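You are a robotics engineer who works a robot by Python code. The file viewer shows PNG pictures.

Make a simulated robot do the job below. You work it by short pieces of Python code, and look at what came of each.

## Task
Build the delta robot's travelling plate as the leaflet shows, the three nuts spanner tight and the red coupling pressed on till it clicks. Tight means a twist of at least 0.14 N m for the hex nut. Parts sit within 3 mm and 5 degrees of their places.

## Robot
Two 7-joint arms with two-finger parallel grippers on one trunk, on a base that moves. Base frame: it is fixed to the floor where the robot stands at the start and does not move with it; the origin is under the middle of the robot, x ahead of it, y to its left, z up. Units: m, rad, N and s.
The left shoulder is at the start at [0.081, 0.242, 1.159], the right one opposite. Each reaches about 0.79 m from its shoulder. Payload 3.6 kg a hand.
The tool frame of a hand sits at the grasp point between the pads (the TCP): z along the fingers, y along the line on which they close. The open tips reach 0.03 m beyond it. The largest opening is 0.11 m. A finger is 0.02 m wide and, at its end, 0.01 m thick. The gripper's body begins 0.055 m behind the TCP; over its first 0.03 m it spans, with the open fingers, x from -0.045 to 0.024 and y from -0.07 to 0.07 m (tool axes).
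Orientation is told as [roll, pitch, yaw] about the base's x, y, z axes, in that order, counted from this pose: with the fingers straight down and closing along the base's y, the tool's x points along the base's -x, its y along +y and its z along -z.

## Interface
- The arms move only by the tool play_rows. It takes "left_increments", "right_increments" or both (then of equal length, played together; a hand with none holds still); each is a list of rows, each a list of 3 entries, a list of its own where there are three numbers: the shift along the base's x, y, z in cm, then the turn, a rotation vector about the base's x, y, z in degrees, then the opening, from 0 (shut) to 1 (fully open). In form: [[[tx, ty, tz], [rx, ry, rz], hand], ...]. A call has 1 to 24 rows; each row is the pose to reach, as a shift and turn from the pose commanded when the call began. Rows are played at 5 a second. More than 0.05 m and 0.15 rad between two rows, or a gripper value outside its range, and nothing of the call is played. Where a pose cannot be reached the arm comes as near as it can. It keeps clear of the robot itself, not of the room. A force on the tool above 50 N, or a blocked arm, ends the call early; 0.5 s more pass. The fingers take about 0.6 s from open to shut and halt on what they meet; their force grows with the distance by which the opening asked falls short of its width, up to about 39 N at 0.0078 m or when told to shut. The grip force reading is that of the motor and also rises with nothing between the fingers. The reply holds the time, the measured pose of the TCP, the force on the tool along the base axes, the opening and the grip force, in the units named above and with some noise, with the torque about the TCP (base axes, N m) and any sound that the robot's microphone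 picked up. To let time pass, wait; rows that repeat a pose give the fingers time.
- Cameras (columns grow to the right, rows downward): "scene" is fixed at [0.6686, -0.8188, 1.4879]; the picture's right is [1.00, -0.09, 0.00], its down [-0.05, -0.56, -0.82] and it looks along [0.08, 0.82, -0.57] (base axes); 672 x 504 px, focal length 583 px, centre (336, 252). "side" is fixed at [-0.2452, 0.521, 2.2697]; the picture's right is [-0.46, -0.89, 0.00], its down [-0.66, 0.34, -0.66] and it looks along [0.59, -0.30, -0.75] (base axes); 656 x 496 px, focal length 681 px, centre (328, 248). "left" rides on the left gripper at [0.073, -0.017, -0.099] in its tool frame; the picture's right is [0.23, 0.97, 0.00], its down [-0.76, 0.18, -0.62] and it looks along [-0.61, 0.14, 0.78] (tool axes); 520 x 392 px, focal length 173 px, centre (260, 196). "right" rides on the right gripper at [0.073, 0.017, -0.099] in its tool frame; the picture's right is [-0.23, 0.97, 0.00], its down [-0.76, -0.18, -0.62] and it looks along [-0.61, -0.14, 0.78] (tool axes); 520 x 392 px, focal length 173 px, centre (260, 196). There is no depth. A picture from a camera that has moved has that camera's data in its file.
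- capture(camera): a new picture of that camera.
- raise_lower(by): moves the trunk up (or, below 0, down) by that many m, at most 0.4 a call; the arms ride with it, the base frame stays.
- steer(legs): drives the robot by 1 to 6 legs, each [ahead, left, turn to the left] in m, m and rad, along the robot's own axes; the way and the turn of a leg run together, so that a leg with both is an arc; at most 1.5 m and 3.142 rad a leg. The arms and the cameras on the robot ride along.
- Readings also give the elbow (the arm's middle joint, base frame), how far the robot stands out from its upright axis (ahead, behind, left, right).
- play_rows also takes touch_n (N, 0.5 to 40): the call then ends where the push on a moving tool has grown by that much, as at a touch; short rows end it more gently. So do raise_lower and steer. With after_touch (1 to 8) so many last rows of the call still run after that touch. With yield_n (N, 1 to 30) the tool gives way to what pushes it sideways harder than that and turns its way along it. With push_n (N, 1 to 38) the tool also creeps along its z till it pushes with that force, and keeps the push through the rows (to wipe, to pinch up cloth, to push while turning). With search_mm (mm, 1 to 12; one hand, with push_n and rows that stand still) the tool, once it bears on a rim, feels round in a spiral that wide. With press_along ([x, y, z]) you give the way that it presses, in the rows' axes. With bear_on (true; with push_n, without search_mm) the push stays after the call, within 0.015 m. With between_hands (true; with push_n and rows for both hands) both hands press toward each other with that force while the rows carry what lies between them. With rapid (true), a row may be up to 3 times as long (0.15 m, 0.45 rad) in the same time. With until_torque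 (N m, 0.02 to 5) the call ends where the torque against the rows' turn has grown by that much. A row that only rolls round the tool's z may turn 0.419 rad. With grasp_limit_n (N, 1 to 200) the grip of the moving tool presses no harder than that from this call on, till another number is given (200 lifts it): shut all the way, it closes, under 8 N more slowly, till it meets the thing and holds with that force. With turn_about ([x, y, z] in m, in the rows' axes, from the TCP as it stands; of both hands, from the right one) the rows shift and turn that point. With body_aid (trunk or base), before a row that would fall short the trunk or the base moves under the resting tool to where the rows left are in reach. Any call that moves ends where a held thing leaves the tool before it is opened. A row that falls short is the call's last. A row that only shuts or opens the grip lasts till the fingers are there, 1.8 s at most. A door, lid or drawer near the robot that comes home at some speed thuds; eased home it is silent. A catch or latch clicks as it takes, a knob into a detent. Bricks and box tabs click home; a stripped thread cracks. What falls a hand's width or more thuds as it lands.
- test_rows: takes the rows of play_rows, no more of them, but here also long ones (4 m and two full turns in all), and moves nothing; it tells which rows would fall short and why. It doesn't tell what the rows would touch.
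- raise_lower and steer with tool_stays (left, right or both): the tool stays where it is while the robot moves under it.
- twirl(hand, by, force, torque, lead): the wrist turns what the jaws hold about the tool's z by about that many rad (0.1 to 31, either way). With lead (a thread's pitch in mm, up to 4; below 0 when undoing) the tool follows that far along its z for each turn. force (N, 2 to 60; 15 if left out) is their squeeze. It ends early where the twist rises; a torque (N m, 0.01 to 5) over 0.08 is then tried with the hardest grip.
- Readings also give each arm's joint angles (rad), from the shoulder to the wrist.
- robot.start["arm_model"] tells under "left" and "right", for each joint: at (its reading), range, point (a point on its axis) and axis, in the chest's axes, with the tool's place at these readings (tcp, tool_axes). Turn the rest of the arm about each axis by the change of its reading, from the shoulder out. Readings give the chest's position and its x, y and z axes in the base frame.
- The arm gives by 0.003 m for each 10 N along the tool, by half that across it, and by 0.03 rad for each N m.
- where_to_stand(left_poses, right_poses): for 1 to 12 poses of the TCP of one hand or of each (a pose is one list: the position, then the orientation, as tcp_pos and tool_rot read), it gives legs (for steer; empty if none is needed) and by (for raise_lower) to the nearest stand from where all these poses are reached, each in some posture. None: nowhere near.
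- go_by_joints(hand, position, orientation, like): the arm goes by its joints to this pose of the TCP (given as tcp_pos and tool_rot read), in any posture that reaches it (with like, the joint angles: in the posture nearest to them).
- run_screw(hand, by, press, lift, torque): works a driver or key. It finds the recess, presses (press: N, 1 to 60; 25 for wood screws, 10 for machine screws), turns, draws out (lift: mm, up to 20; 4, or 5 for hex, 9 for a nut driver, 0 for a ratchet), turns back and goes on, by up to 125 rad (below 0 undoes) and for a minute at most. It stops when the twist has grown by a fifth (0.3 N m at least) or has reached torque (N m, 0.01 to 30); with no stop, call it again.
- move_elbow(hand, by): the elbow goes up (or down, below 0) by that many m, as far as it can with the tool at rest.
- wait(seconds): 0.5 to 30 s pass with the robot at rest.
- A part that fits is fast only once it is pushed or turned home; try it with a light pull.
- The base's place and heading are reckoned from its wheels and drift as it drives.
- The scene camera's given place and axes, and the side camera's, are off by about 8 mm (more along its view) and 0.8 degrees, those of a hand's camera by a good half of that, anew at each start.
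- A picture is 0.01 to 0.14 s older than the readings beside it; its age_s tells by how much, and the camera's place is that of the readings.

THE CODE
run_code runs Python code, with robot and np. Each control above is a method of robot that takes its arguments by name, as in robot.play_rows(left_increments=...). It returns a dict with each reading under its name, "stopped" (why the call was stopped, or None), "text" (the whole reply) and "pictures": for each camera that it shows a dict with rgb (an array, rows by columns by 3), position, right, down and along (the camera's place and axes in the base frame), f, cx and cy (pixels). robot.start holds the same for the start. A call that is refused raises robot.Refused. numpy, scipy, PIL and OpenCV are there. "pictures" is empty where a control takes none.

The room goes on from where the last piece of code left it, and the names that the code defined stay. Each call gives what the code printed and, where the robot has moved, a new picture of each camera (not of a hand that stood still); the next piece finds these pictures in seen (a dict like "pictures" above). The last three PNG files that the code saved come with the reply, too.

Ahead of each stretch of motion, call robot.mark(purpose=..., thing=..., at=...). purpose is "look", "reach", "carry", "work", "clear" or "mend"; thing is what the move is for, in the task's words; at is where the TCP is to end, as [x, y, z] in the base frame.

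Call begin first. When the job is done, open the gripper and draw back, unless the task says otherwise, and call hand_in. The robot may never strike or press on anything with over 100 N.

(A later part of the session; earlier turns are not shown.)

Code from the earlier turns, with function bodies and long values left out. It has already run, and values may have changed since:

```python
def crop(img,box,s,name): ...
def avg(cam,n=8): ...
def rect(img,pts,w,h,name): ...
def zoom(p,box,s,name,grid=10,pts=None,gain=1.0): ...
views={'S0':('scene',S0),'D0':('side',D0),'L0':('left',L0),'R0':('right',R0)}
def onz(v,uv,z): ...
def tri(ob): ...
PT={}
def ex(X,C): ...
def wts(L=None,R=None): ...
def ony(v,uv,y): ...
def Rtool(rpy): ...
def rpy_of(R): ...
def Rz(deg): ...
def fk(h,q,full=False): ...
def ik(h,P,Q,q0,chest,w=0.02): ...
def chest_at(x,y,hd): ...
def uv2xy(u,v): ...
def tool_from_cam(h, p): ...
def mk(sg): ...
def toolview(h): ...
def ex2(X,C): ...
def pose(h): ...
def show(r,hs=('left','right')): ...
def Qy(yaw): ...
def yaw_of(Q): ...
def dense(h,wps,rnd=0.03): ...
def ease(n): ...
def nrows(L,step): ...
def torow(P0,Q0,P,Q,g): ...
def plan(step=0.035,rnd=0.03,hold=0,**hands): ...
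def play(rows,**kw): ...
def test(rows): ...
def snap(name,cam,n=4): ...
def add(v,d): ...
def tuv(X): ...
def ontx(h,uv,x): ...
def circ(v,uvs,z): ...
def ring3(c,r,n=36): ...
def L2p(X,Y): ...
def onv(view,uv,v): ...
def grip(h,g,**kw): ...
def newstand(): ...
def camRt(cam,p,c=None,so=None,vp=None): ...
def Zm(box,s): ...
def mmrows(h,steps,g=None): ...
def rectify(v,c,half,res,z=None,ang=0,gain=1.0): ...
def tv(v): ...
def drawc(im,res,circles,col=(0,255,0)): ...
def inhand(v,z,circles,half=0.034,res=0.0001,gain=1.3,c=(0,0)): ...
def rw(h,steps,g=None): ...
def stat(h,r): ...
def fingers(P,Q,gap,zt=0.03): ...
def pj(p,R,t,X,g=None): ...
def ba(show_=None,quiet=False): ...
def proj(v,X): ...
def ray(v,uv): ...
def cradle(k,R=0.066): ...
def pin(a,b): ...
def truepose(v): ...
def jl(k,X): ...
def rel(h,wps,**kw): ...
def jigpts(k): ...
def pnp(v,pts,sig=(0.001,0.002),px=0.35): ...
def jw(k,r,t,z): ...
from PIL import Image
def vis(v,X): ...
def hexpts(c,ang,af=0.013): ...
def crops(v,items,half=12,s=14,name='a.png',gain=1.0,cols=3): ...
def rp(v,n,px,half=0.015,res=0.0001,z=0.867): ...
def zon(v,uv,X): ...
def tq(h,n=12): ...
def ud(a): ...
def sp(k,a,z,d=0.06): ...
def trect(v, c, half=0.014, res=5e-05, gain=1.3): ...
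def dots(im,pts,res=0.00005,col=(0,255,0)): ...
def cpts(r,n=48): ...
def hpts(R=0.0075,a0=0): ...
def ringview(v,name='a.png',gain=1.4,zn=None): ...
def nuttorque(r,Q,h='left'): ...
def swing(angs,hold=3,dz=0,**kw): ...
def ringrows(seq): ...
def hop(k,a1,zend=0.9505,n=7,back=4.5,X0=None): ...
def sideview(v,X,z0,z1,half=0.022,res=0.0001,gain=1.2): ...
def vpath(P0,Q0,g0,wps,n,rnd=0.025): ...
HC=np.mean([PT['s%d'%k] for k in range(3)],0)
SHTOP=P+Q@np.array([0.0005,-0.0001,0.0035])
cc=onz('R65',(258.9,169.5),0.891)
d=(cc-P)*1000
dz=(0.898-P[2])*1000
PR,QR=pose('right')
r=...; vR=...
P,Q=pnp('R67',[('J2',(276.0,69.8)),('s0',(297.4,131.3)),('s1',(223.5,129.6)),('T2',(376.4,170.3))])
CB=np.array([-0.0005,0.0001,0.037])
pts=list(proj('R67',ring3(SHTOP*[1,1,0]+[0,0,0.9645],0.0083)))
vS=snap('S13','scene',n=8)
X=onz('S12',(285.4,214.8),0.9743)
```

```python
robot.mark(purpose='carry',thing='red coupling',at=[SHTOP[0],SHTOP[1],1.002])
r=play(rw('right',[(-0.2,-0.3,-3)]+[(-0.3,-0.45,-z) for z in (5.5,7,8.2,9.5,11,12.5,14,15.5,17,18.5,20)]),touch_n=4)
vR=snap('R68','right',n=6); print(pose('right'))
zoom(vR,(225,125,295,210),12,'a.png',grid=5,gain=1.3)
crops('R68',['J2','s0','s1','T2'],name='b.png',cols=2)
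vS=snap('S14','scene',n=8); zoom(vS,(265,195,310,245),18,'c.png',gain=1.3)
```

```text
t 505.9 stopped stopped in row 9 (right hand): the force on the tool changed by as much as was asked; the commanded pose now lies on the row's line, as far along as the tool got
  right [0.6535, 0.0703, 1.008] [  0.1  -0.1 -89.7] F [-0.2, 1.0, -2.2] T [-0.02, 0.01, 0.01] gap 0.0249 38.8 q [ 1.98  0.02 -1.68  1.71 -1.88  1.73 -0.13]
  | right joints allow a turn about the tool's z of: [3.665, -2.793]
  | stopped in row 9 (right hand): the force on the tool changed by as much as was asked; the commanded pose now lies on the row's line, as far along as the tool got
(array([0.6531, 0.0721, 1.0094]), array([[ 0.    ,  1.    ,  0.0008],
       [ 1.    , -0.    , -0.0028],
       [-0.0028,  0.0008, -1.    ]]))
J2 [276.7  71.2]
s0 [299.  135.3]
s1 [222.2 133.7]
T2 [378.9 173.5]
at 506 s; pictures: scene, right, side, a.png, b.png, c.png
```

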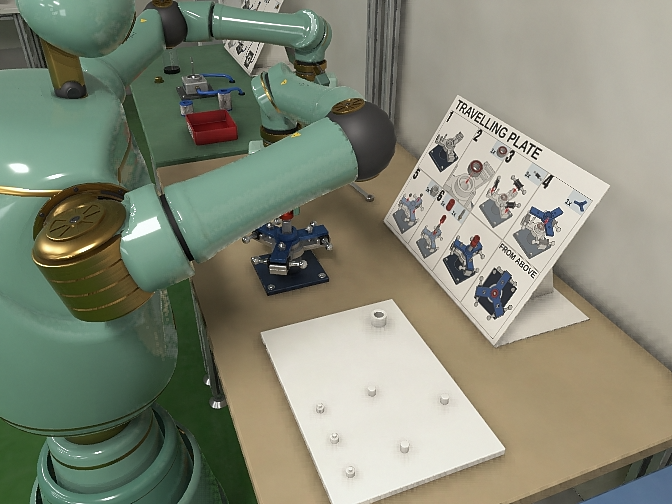

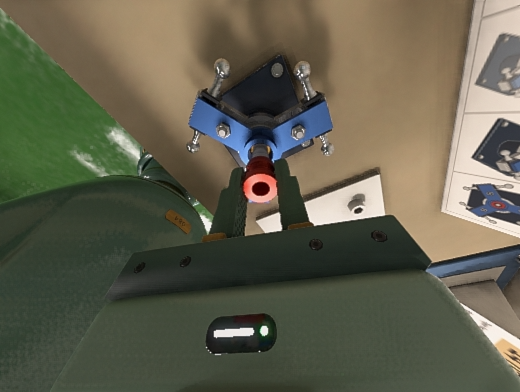

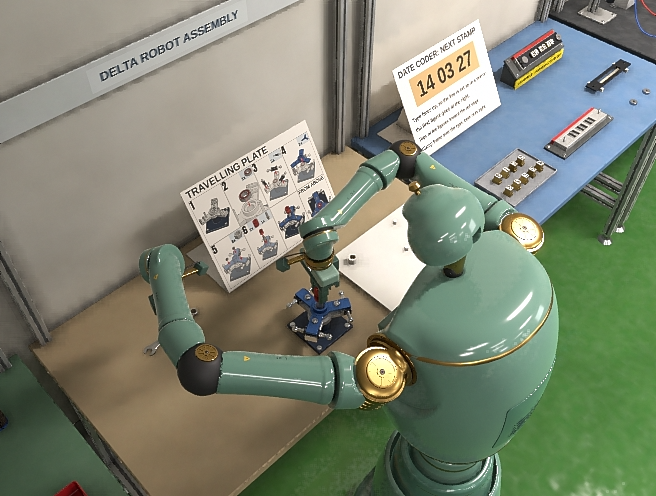

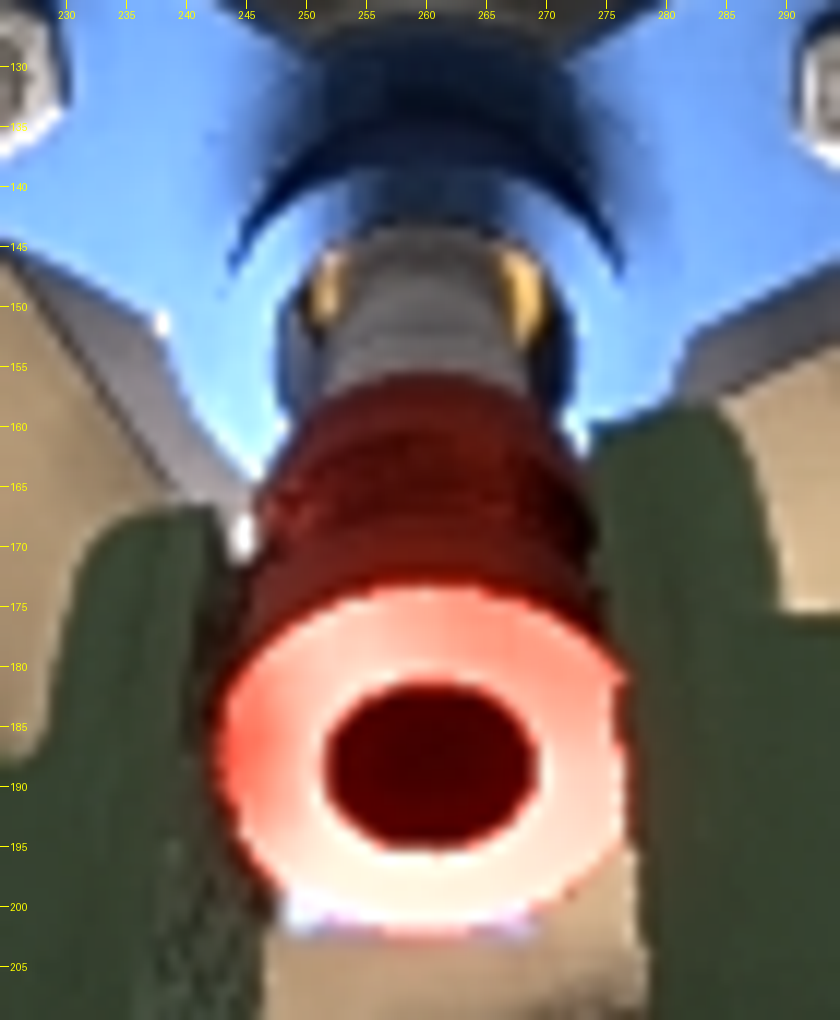

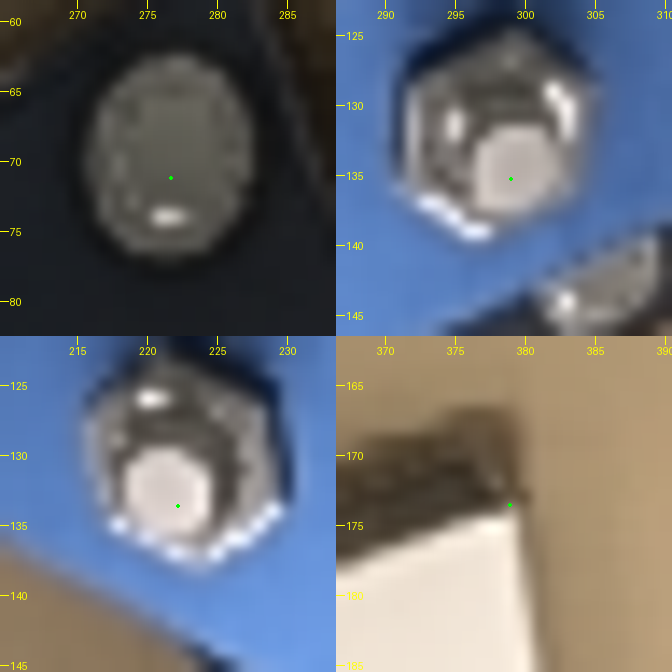

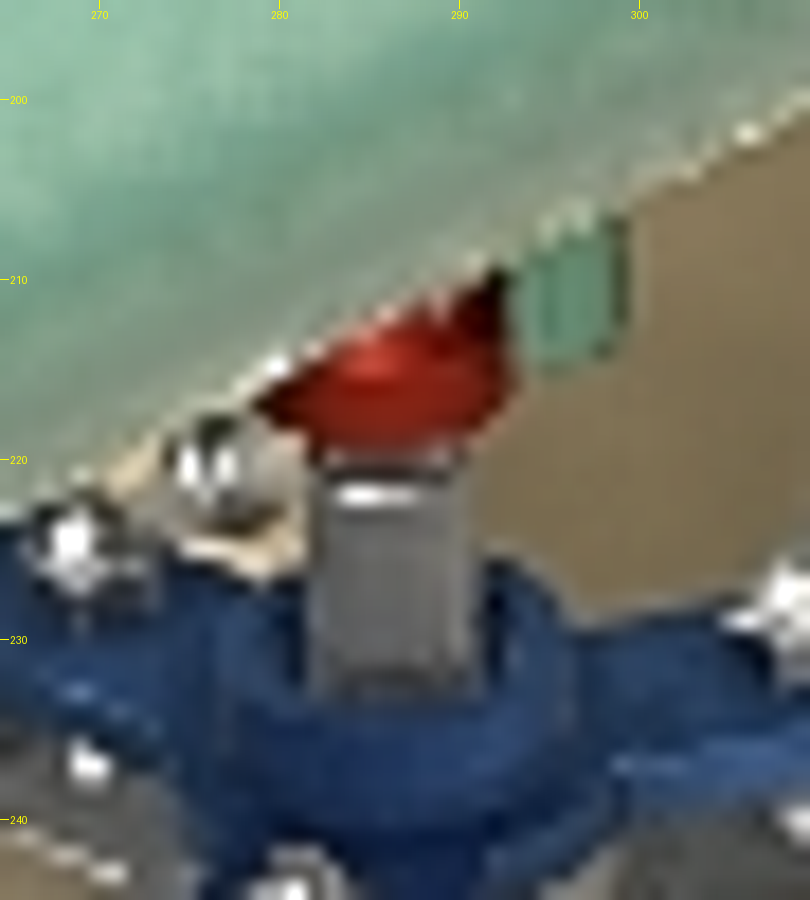

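```python
P,Q=pnp('R68',[('J2',(276.5,69.6)),('s0',(299.4,134.5)),('s1',(221.4,132.8)),('T2',(379.3,173.8))]); print('bottom - shaft top',(P+Q@CB-SHTOP)*1000)
robot.mark(purpose='work',thing='red coupling',at=[SHTOP[0],SHTOP[1],1.0015])
r=play(rw('right',[(0,0,0)]*9),push_n=25); print(r.get('right_mean force')); print([ (k,r[k]) for k in r if 'sound' in k or 'heard' in k or 'mic' in k])
vR=snap('R69','right',n=6); print(pose('right'))
zoom(vR,(225,125,295,210),12,'a.png',grid=5,gain=1.3)
crops('R69',['J2','s0','s1','T2'],name='b.png',cols=2)
vS=snap('S15','scene',n=8); zoom(vS,(265,195,310,245),18,'c.png',gain=1.3)
```

```text
R68 vp [-0.1 -1.2 -1.3 -0.4  0.2  1.2] res [[0.2, 0.3], [-0.3, 0.0], [0.1, -0.0], [0.1, -0.4]]
bottom - shaft top [ 0.325   0.4208 -3.1551]
t 507.8 stopped None
  right [0.6534, 0.0693, 0.9989] [  0.1   0.2 -89.8] F [0.5, -2.8, 24.7] T [-0.09, -0.01, 0.03] gap 0.0249 38.2 q [ 1.97  0.01 -1.69  1.71 -1.89  1.72 -0.11]
  | right joints allow a turn about the tool's z of: [3.491, -2.793]
  | heard: snap
[0.02, -2.37, 16.9]
[('heard', 'snap')]
(array([0.6515, 0.0702, 1.0002]), array([[ 0.0005,  1.    ,  0.0007],
       [ 1.    , -0.0005, -0.    ],
       [-0.    ,  0.0007, -1.    ]]))
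J2 [278.4  69.8]
s0 [302.2 136.6]
s1 [221.5 134.9]
T2 [383.3 175.6]
at 508 s; pictures: scene, right, side, a.png, b.png, c.png
```

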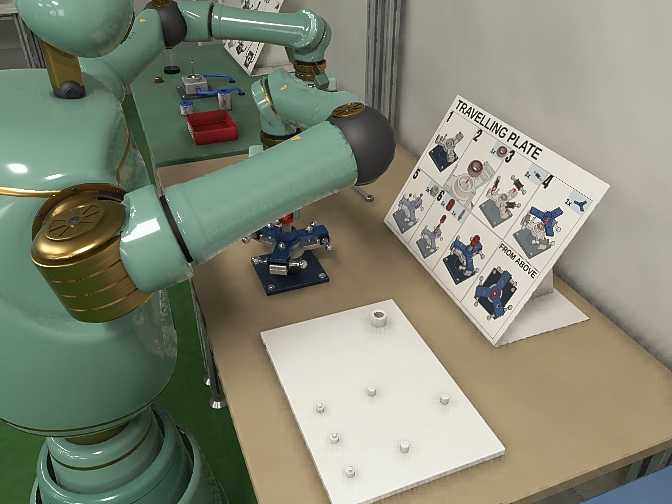

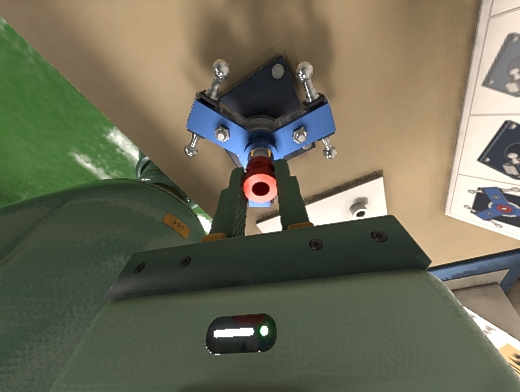

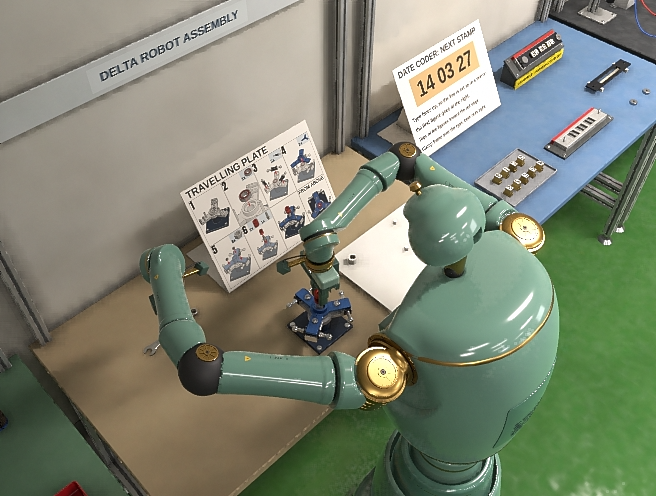

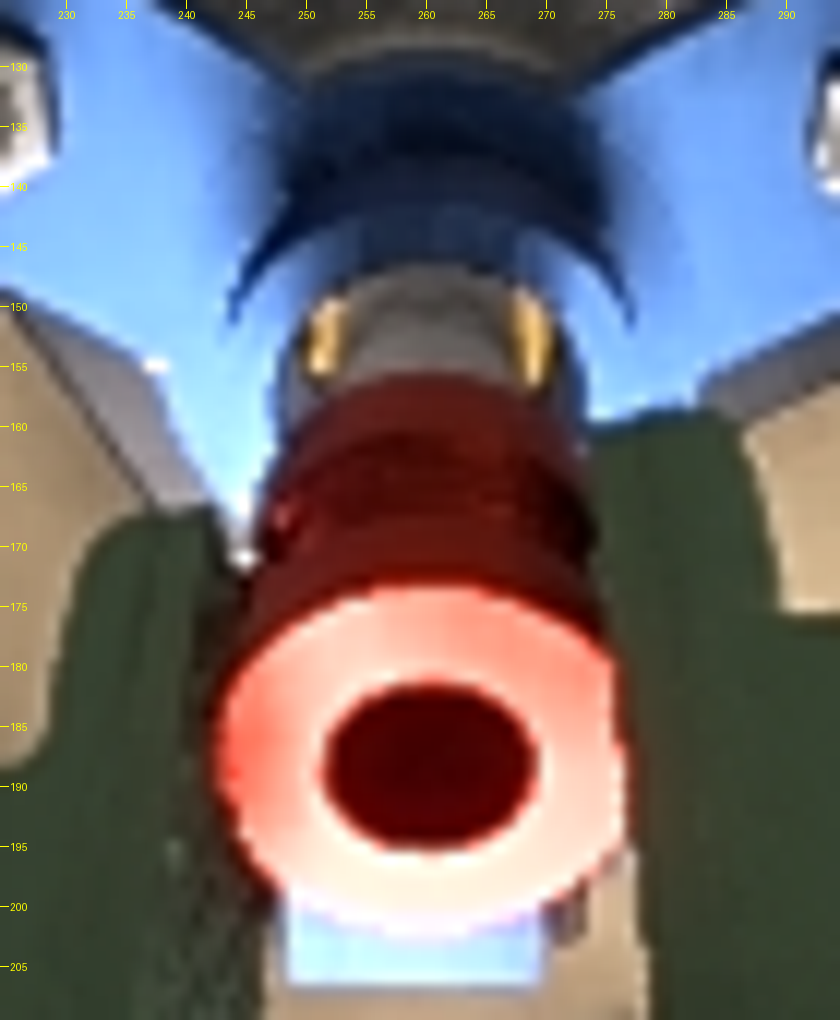

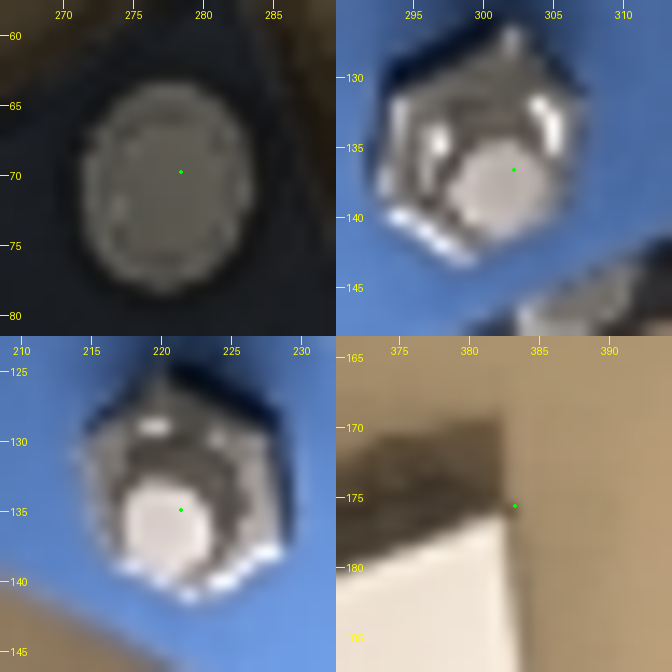

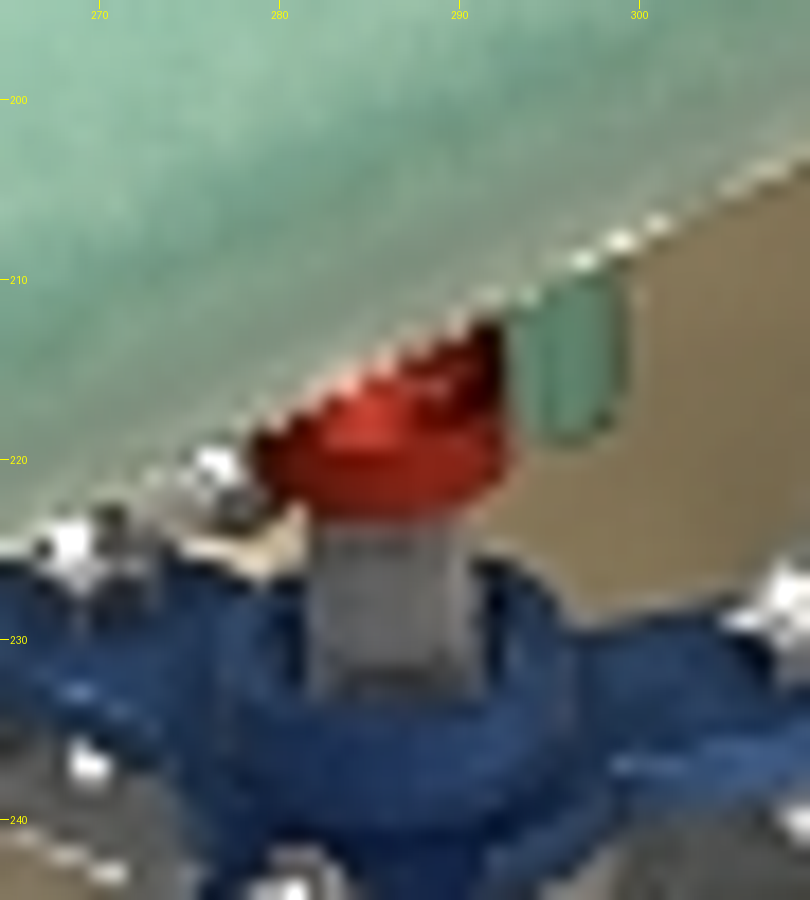

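```python
P,Q=pnp('R69',[('J2',(277.5,70.7)),('s0',(301.1,137.9)),('s1',(220.5,136.2)),('T2',(382.4,176.3))]); print('bottom - shaft top',(P+Q@CB-SHTOP)*1000)
r=robot.wait(seconds=0.5); show(r,['right']); print(r.get('right_mean force'))
```

```text
R69 vp [ 1.   0.7 -0.4  0.1 -0.8  0.4] res [[0.0, 0.1], [0.0, -0.1], [0.0, -0.1], [0.1, -0.0]]
bottom - shaft top [ -0.1092   0.5933 -11.4995]
t 508.3 stopped None
  right [0.6534, 0.0693, 0.9989] [  0.1   0.2 -89.8] F [0.6, -2.5, 24.5] T [-0.09, -0.01, -0.02] gap 0.0249 39.1 q [ 1.97  0.01 -1.69  1.71 -1.89  1.72 -0.11]
[0.35, -2.74, 23.5]
at 508 s; pictures: scene, side
```

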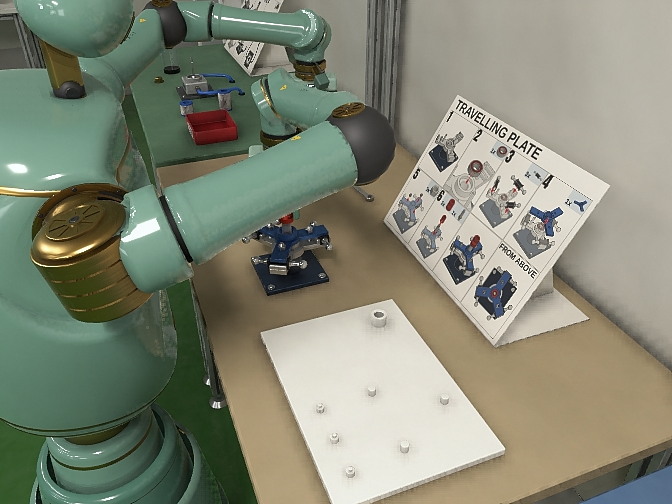

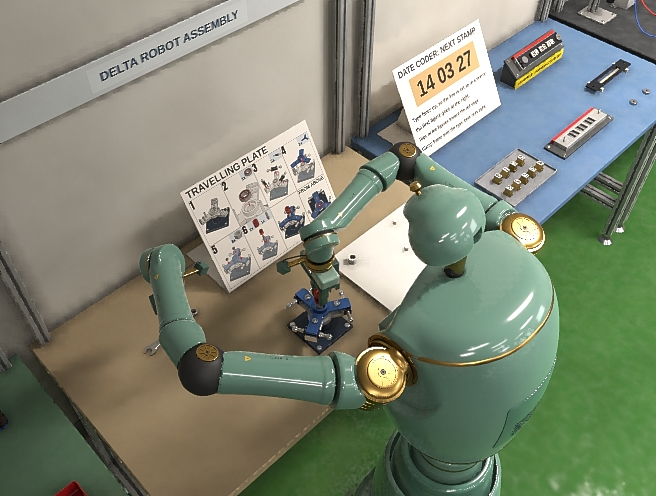

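```python
robot.mark(purpose='work',thing='red coupling',at=[SHTOP[0],SHTOP[1],1.0])
r=play(rw('right',[(0,0,1.3),(0,0,2.5),(0,0,2.5),(0,0,2.5)])); F1=r['right_contact_force'][2]; print(r.get('right_mean force'))
if F1>3:
    up=min(7,(F1+3)*0.3)
    r=play(rw('right',[(0,0,up*0.5),(0,0,up),(0,0,up),(0,0,up),(0,0,up)])); print(up,r.get('right_mean force'))
vR=snap('R70','right',n=6); print(pose('right'))
vS=snap('S16','scene',n=8); zoom(vS,(265,195,310,245),18,'c.png',gain=1.3)
```

```text
t 509.2 stopped None
  right [0.6534, 0.0694, 0.9989] [  0.1   0.2 -89.8] F [-0.5, -2.2, 18.3] T [-0.06, -0.02, -0.04] gap 0.0249 39.3 q [ 1.97  0.01 -1.69  1.71 -1.89  1.72 -0.11]
  | right joints allow a turn about the tool's z of: [3.491, -2.793]
[-0.17, -2.57, 18.25]
t 510.3 stopped None
  right [0.6537, 0.0697, 0.999] [ -0.2  -0.1 -89.7] F [-1.0, -0.4, 4.3] T [-0.01, 0.01, -0.03] gap 0.0249 38.8 q [ 1.97  0.01 -1.69  1.71 -1.88  1.72 -0.12]
  | right joints allow a turn about the tool's z of: [3.665, -2.793]
6.39 [-1.08, -0.98, 3.2]
(array([0.6534, 0.0704, 1.0001]), array([[-0.0008,  1.    , -0.0011],
       [ 1.    ,  0.0008, -0.0018],
       [-0.0018, -0.0011, -1.    ]]))
at 510 s; pictures: scene, side, c.png
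```

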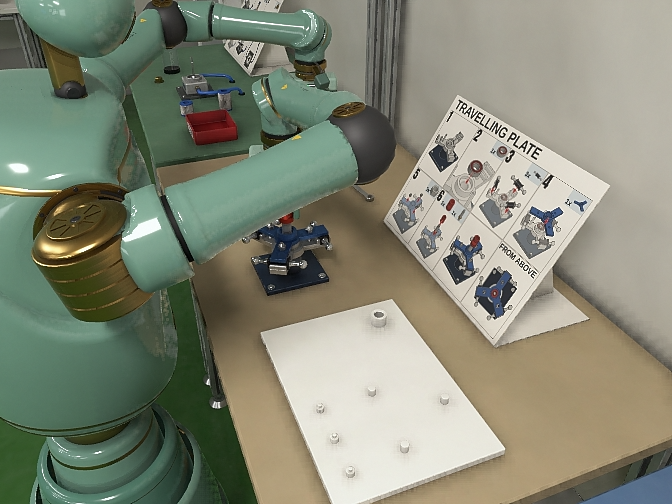

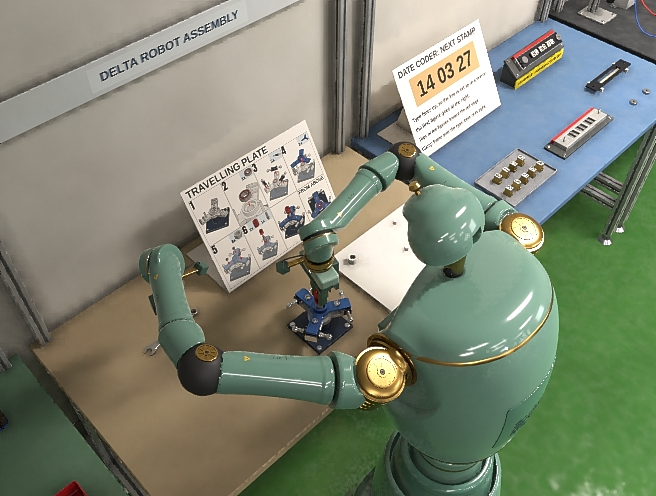

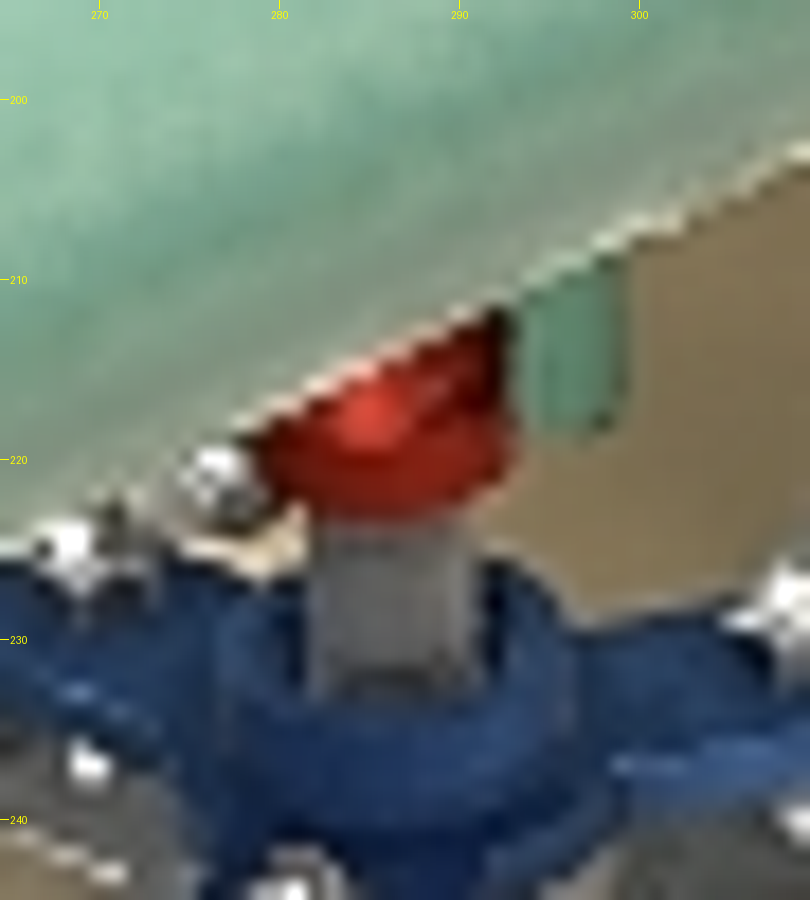

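```python
r=play(rw('right',[(0,0,1.6),(0,0,3.1),(0,0,3.1),(0,0,3.1),(0,0,3.1)])); print(r.get('right_mean force'))
vR=snap('R71','right',n=6); print(pose('right'))
vS=snap('S17','scene',n=8); zoom(vS,(265,195,310,245),18,'c.png',gain=1.3)
a=zoom(views['R70'][1],(225,125,295,210),8,'tmp.jpg',grid=5,gain=1.3); b=zoom(vR,(225,125,295,210),8,'tmp.jpg',grid=5,gain=1.3)
Image.fromarray(np.hstack([np.array(a),np.array(b)])).save('a.png')
```

```text
t 511.4 stopped None
  right [0.654, 0.0703, 1.0018] [ -0.2  -0.1 -89.7] F [-0.4, 0.5, -1.7] T [0.01, 0.03, -0.02] gap 0.0249 39.0 q [ 1.97  0.02 -1.69  1.71 -1.88  1.72 -0.12]
  | right joints allow a turn about the tool's z of: [3.665, -2.793]
[-0.59, -0.1, -1.22]
(array([0.6532, 0.0707, 1.0029]), array([[-0.0009,  1.    , -0.0026],
       [ 1.    ,  0.0009, -0.0031],
       [-0.0031, -0.0026, -1.    ]]))
at 511 s; pictures: scene, side, c.png, a.png
```

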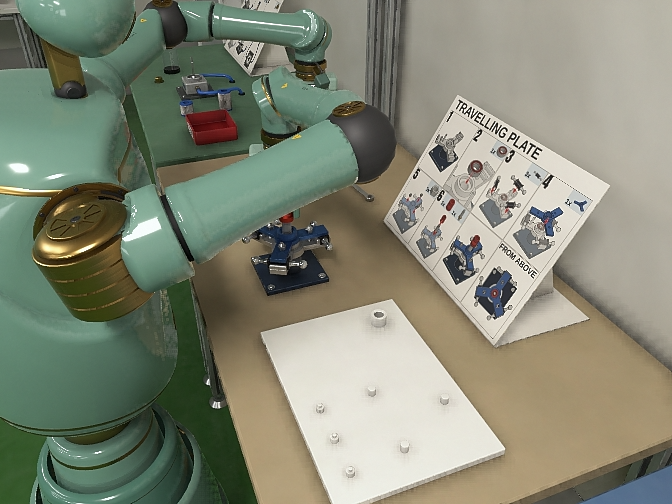

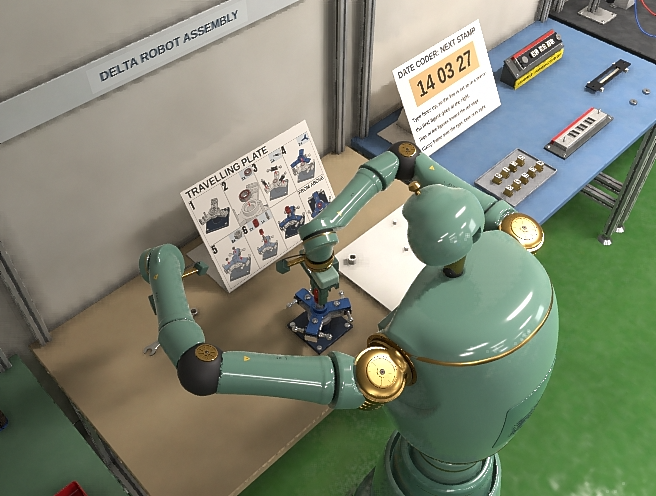

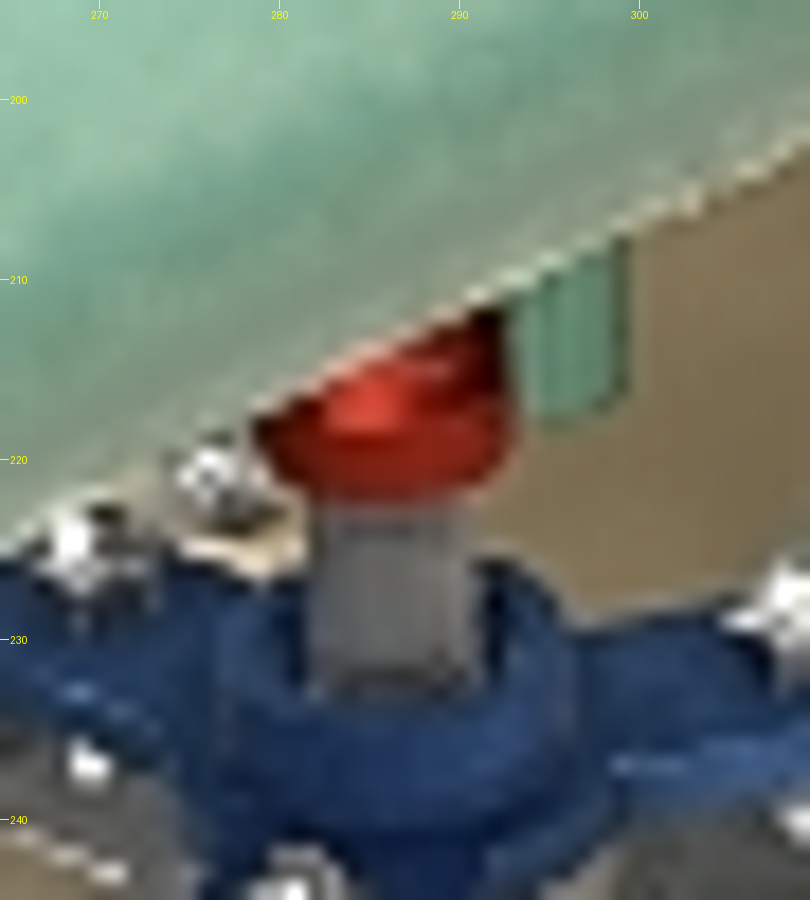

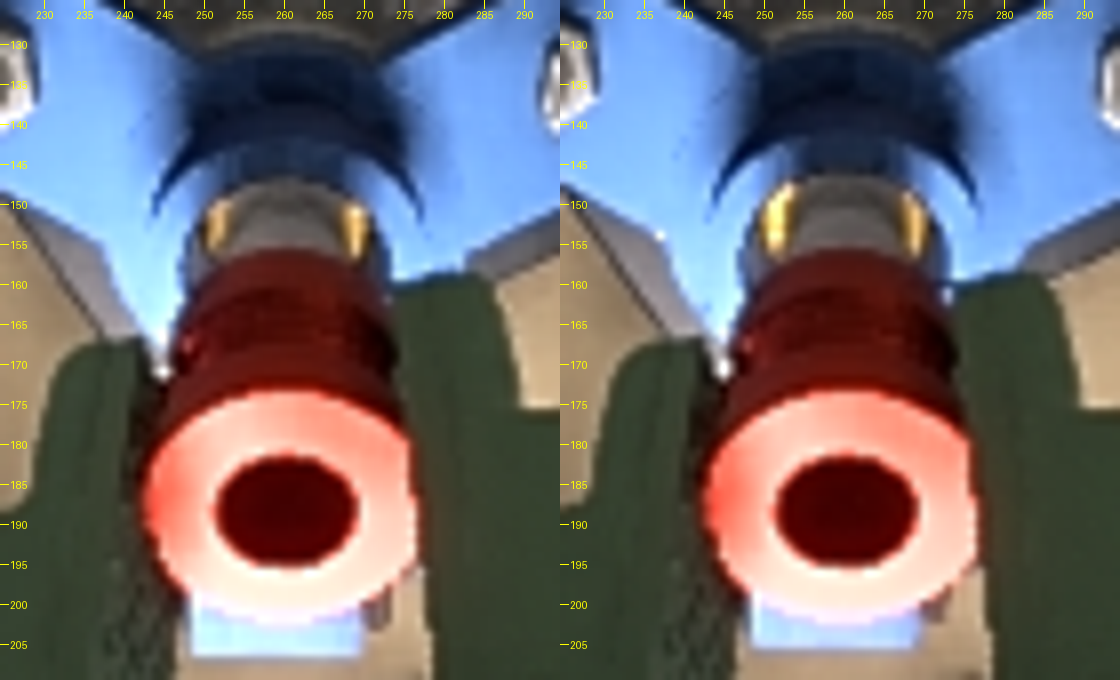

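```python
def gold(v,box):
    im=views[v][1]['rgb'].astype(float)[box[1]:box[3],box[0]:box[2]]; w=np.clip(im[...,0]-im[...,2]-25,0,None)*(im[...,1]>0.6*im[...,0])
    return np.round(w.sum(1)).astype(int)
print('rows',list(range(145,160)))
for v in ['R68','R69','R70','R71']:
    print(v,'L',gold(v,(249,145,255,160)),'\n    R',gold(v,(266,145,272,160)))
a=zoom(views['R70'][1],(243,140,278,165),17,'tmp.jpg',grid=2,gain=1.5); b=zoom(vR,(243,140,278,165),17,'tmp.jpg',grid=2,gain=1.5)
Image.fromarray(np.hstack([np.array(a),np.array(b)])).save('a.png')
for z in (0.0,0.0028): print(proj(tv('R70'),np.array([0,0.0097,0.9995+z-0.9285])))
r=robot.wait(seconds=1.0); print(r.get('right_mean force'))
```

```text
rows [145, 146, 147, 148, 149, 150, 151, 152, 153, 154, 155, 156, 157, 158, 159]
R68 L [ 0  0 24 52 73 57 15  0  0  0  0  0  0  0  0] 
    R [  0  43 121 160 162 159 127  67  10   0   0   0   0   0   0]
R69 L [  0   0   0   0   0  20  75 114 128 131  83  15   2   0   0] 
    R [  0   0   0   0   0  47 117 160 163 147 114  65  21   0   0]
R70 L [  0   0   0   0   0  13  69 107 109  92  47   6   1   0   0] 
    R [  0   0   0   0   0   4  87 158 169 148 111  64  27   0   0]
R71 L [  0   0   0  17 102 180 228 263 256 214 134  48   7   0   0] 
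    R [  0   0   0   0   0  55 105 146 154 132  88  31   4   0   0]
[268.9979 150.0156]
[268.8916 148.9022]
[-0.51, 0.01, -1.06]
at 512 s; pictures: scene, side, a.png
```

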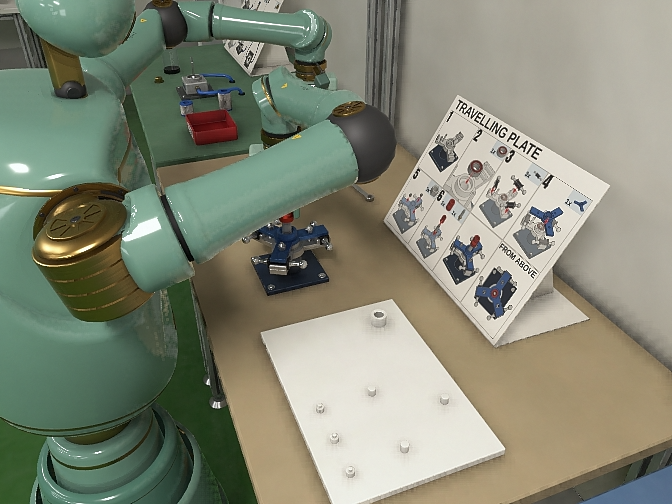

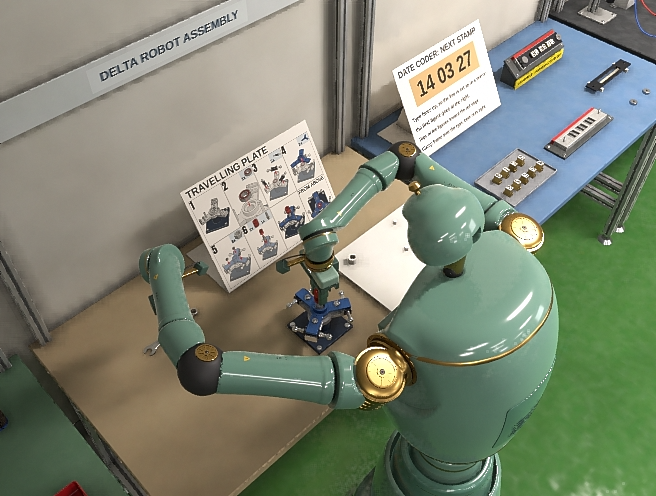

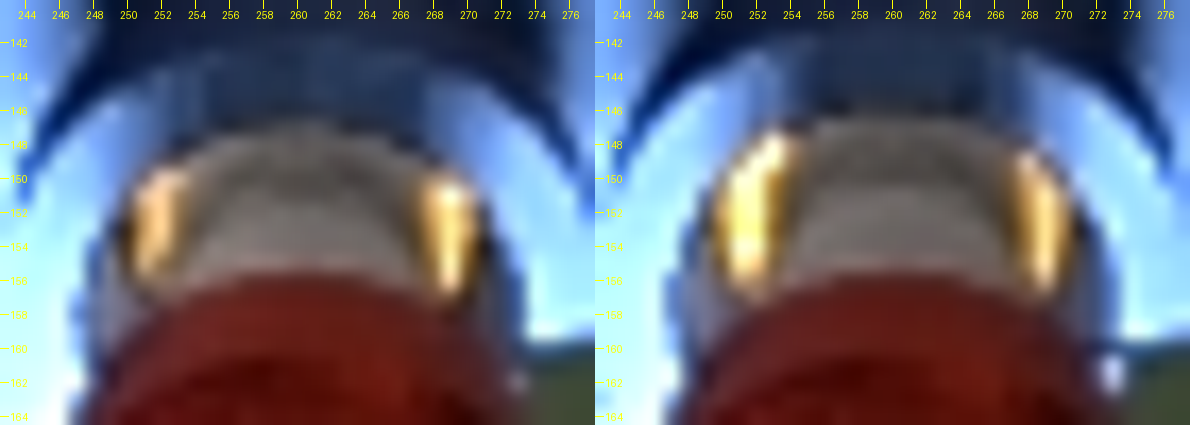

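```python
r=play(rw('right',[(0,0,-1.5),(0,0,-2.8),(0,0,-3.3),(0,0,-3.3),(0,0,-3.3)])); print(r.get('right_mean force'),r.get('heard'))
vS=snap('S18','scene',n=8); zoom(vS,(265,195,310,245),18,'c.png',gain=1.3)
vR=snap('R72','right',n=6); print(pose('right'))
print('L',gold('R72',(249,145,255,160)),'\nR',gold('R72',(266,145,272,160)))
```

```text
t 513.5 stopped None
  right [0.6537, 0.0696, 1.0002] [ -0.2   0.  -89.6] F [-0.8, 0.5, 4.1] T [0.08, 0.03, 0.01] gap 0.0249 39.2 q [ 1.97  0.02 -1.69  1.71 -1.89  1.72 -0.12]
  | right joints allow a turn about the tool's z of: [3.665, -2.793]
[-0.52, 0.74, 3.74] None
(array([0.653 , 0.0706, 1.0003]), array([[-0.0031,  1.    , -0.0017],
       [ 1.    ,  0.0031,  0.0014],
       [ 0.0014, -0.0017, -1.    ]]))
L [  0   0   0   0   0  48 139 176 160 114  59  17   3   0   0] 
R [  0   0   0   0   0  14  64  93 108  93  61  19   5   0   0]
at 514 s; pictures: scene, side, c.png
```

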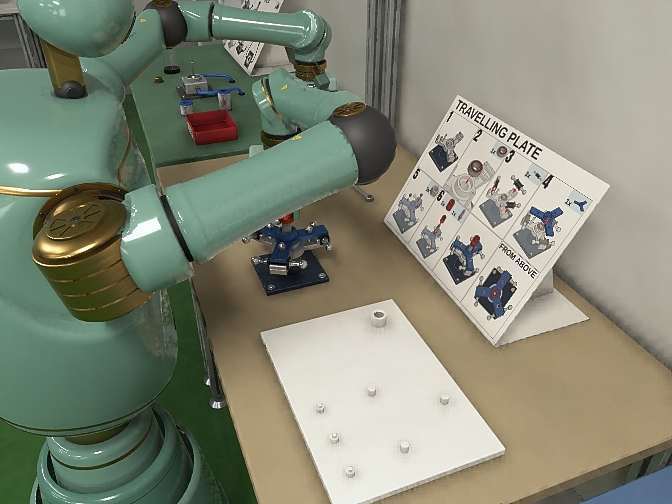

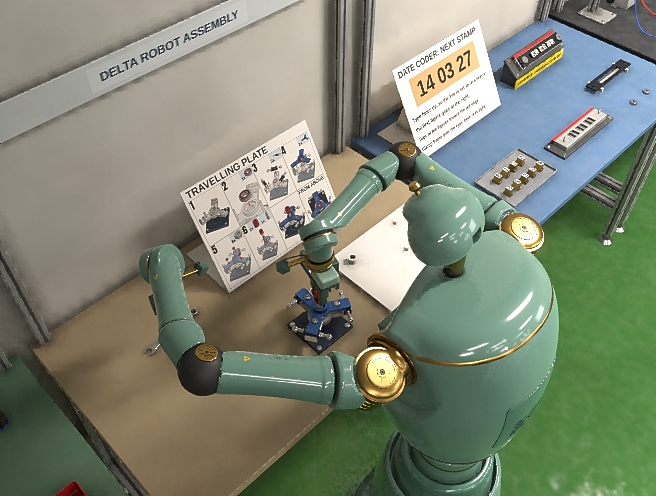

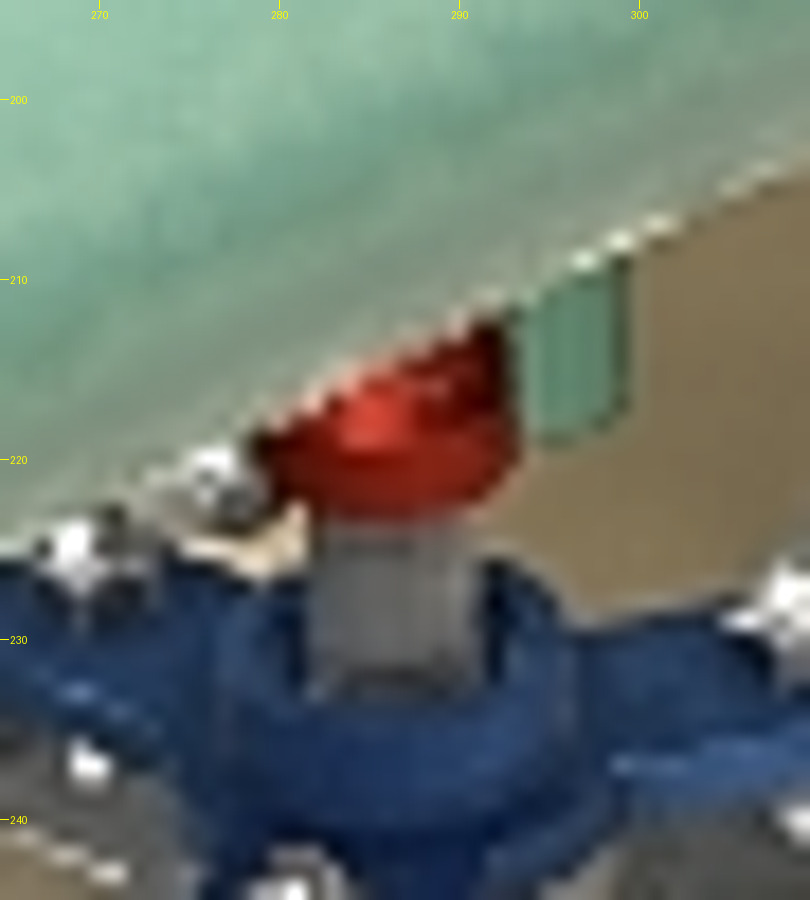

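```python
robot.mark(purpose='clear',thing='red coupling',at=[0.70,-0.16,1.08])
r=grip('right',0.45)
PR,QR=pose('right')
rows=plan(right=[(PR+[0,0,0.06],-90,0.6),([0.70,-0.16,1.08],-90,1.0)],step=0.035,rnd=0.02)
t=test(rows)
for b in rows['right_increments'][:4]: print(np.round(b[0],2),b[2])
if 'every row' in t:
    r=play(rows)
    vR=snap('R73','right',n=6); vS=snap('S19','scene',n=10); vD=snap('D9','side',n=10); vL=snap('L46','left',n=4)
    zoom(vS,(235,185,345,300),9,'a.png',gain=1.3)
    zoom(vD,(280,265,370,355),11,'b.png',gain=1.3)
    zoom(vS,(400,190,530,335),8,'c.png',gain=1.1)
```

```text
t 514.2 stopped None
  right [0.6546, 0.0703, 0.9978] [ -0.2   0.  -89.6] F [-0.2, 0.4, -0.4] T [0.03, -0.02, 0.0] gap 0.0496 0.0 q [ 1.96  0.02 -1.69  1.72 -1.89  1.71 -0.11]
  | right joints allow a turn about the tool's z of: [3.665, -2.793]
11 rows: every row is in reach
[0.   0.   1.33] 0.4831902232059303
[0.   0.   3.98] 0.5495706696177909
[ 0.28 -1.37  6.03] 0.622077668746339
[ 0.91 -4.51  6.43] 0.6783639734011395
t 516.8 stopped None
  right [0.7007, -0.1614, 1.0789] [ -0.1   0.1 -90. ] F [-0.9, -0.1, 0.3] T [0.01, -0.01, -0.02] gap 0.1081 0.0 q [ 2.2   0.8  -1.66  2.26 -1.78  1.9  -0.42]
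  | right joints allow a turn about the tool's z of: [3.491, -2.618]
at 517 s; pictures: scene, right, side, a.png, b.png, c.png
```

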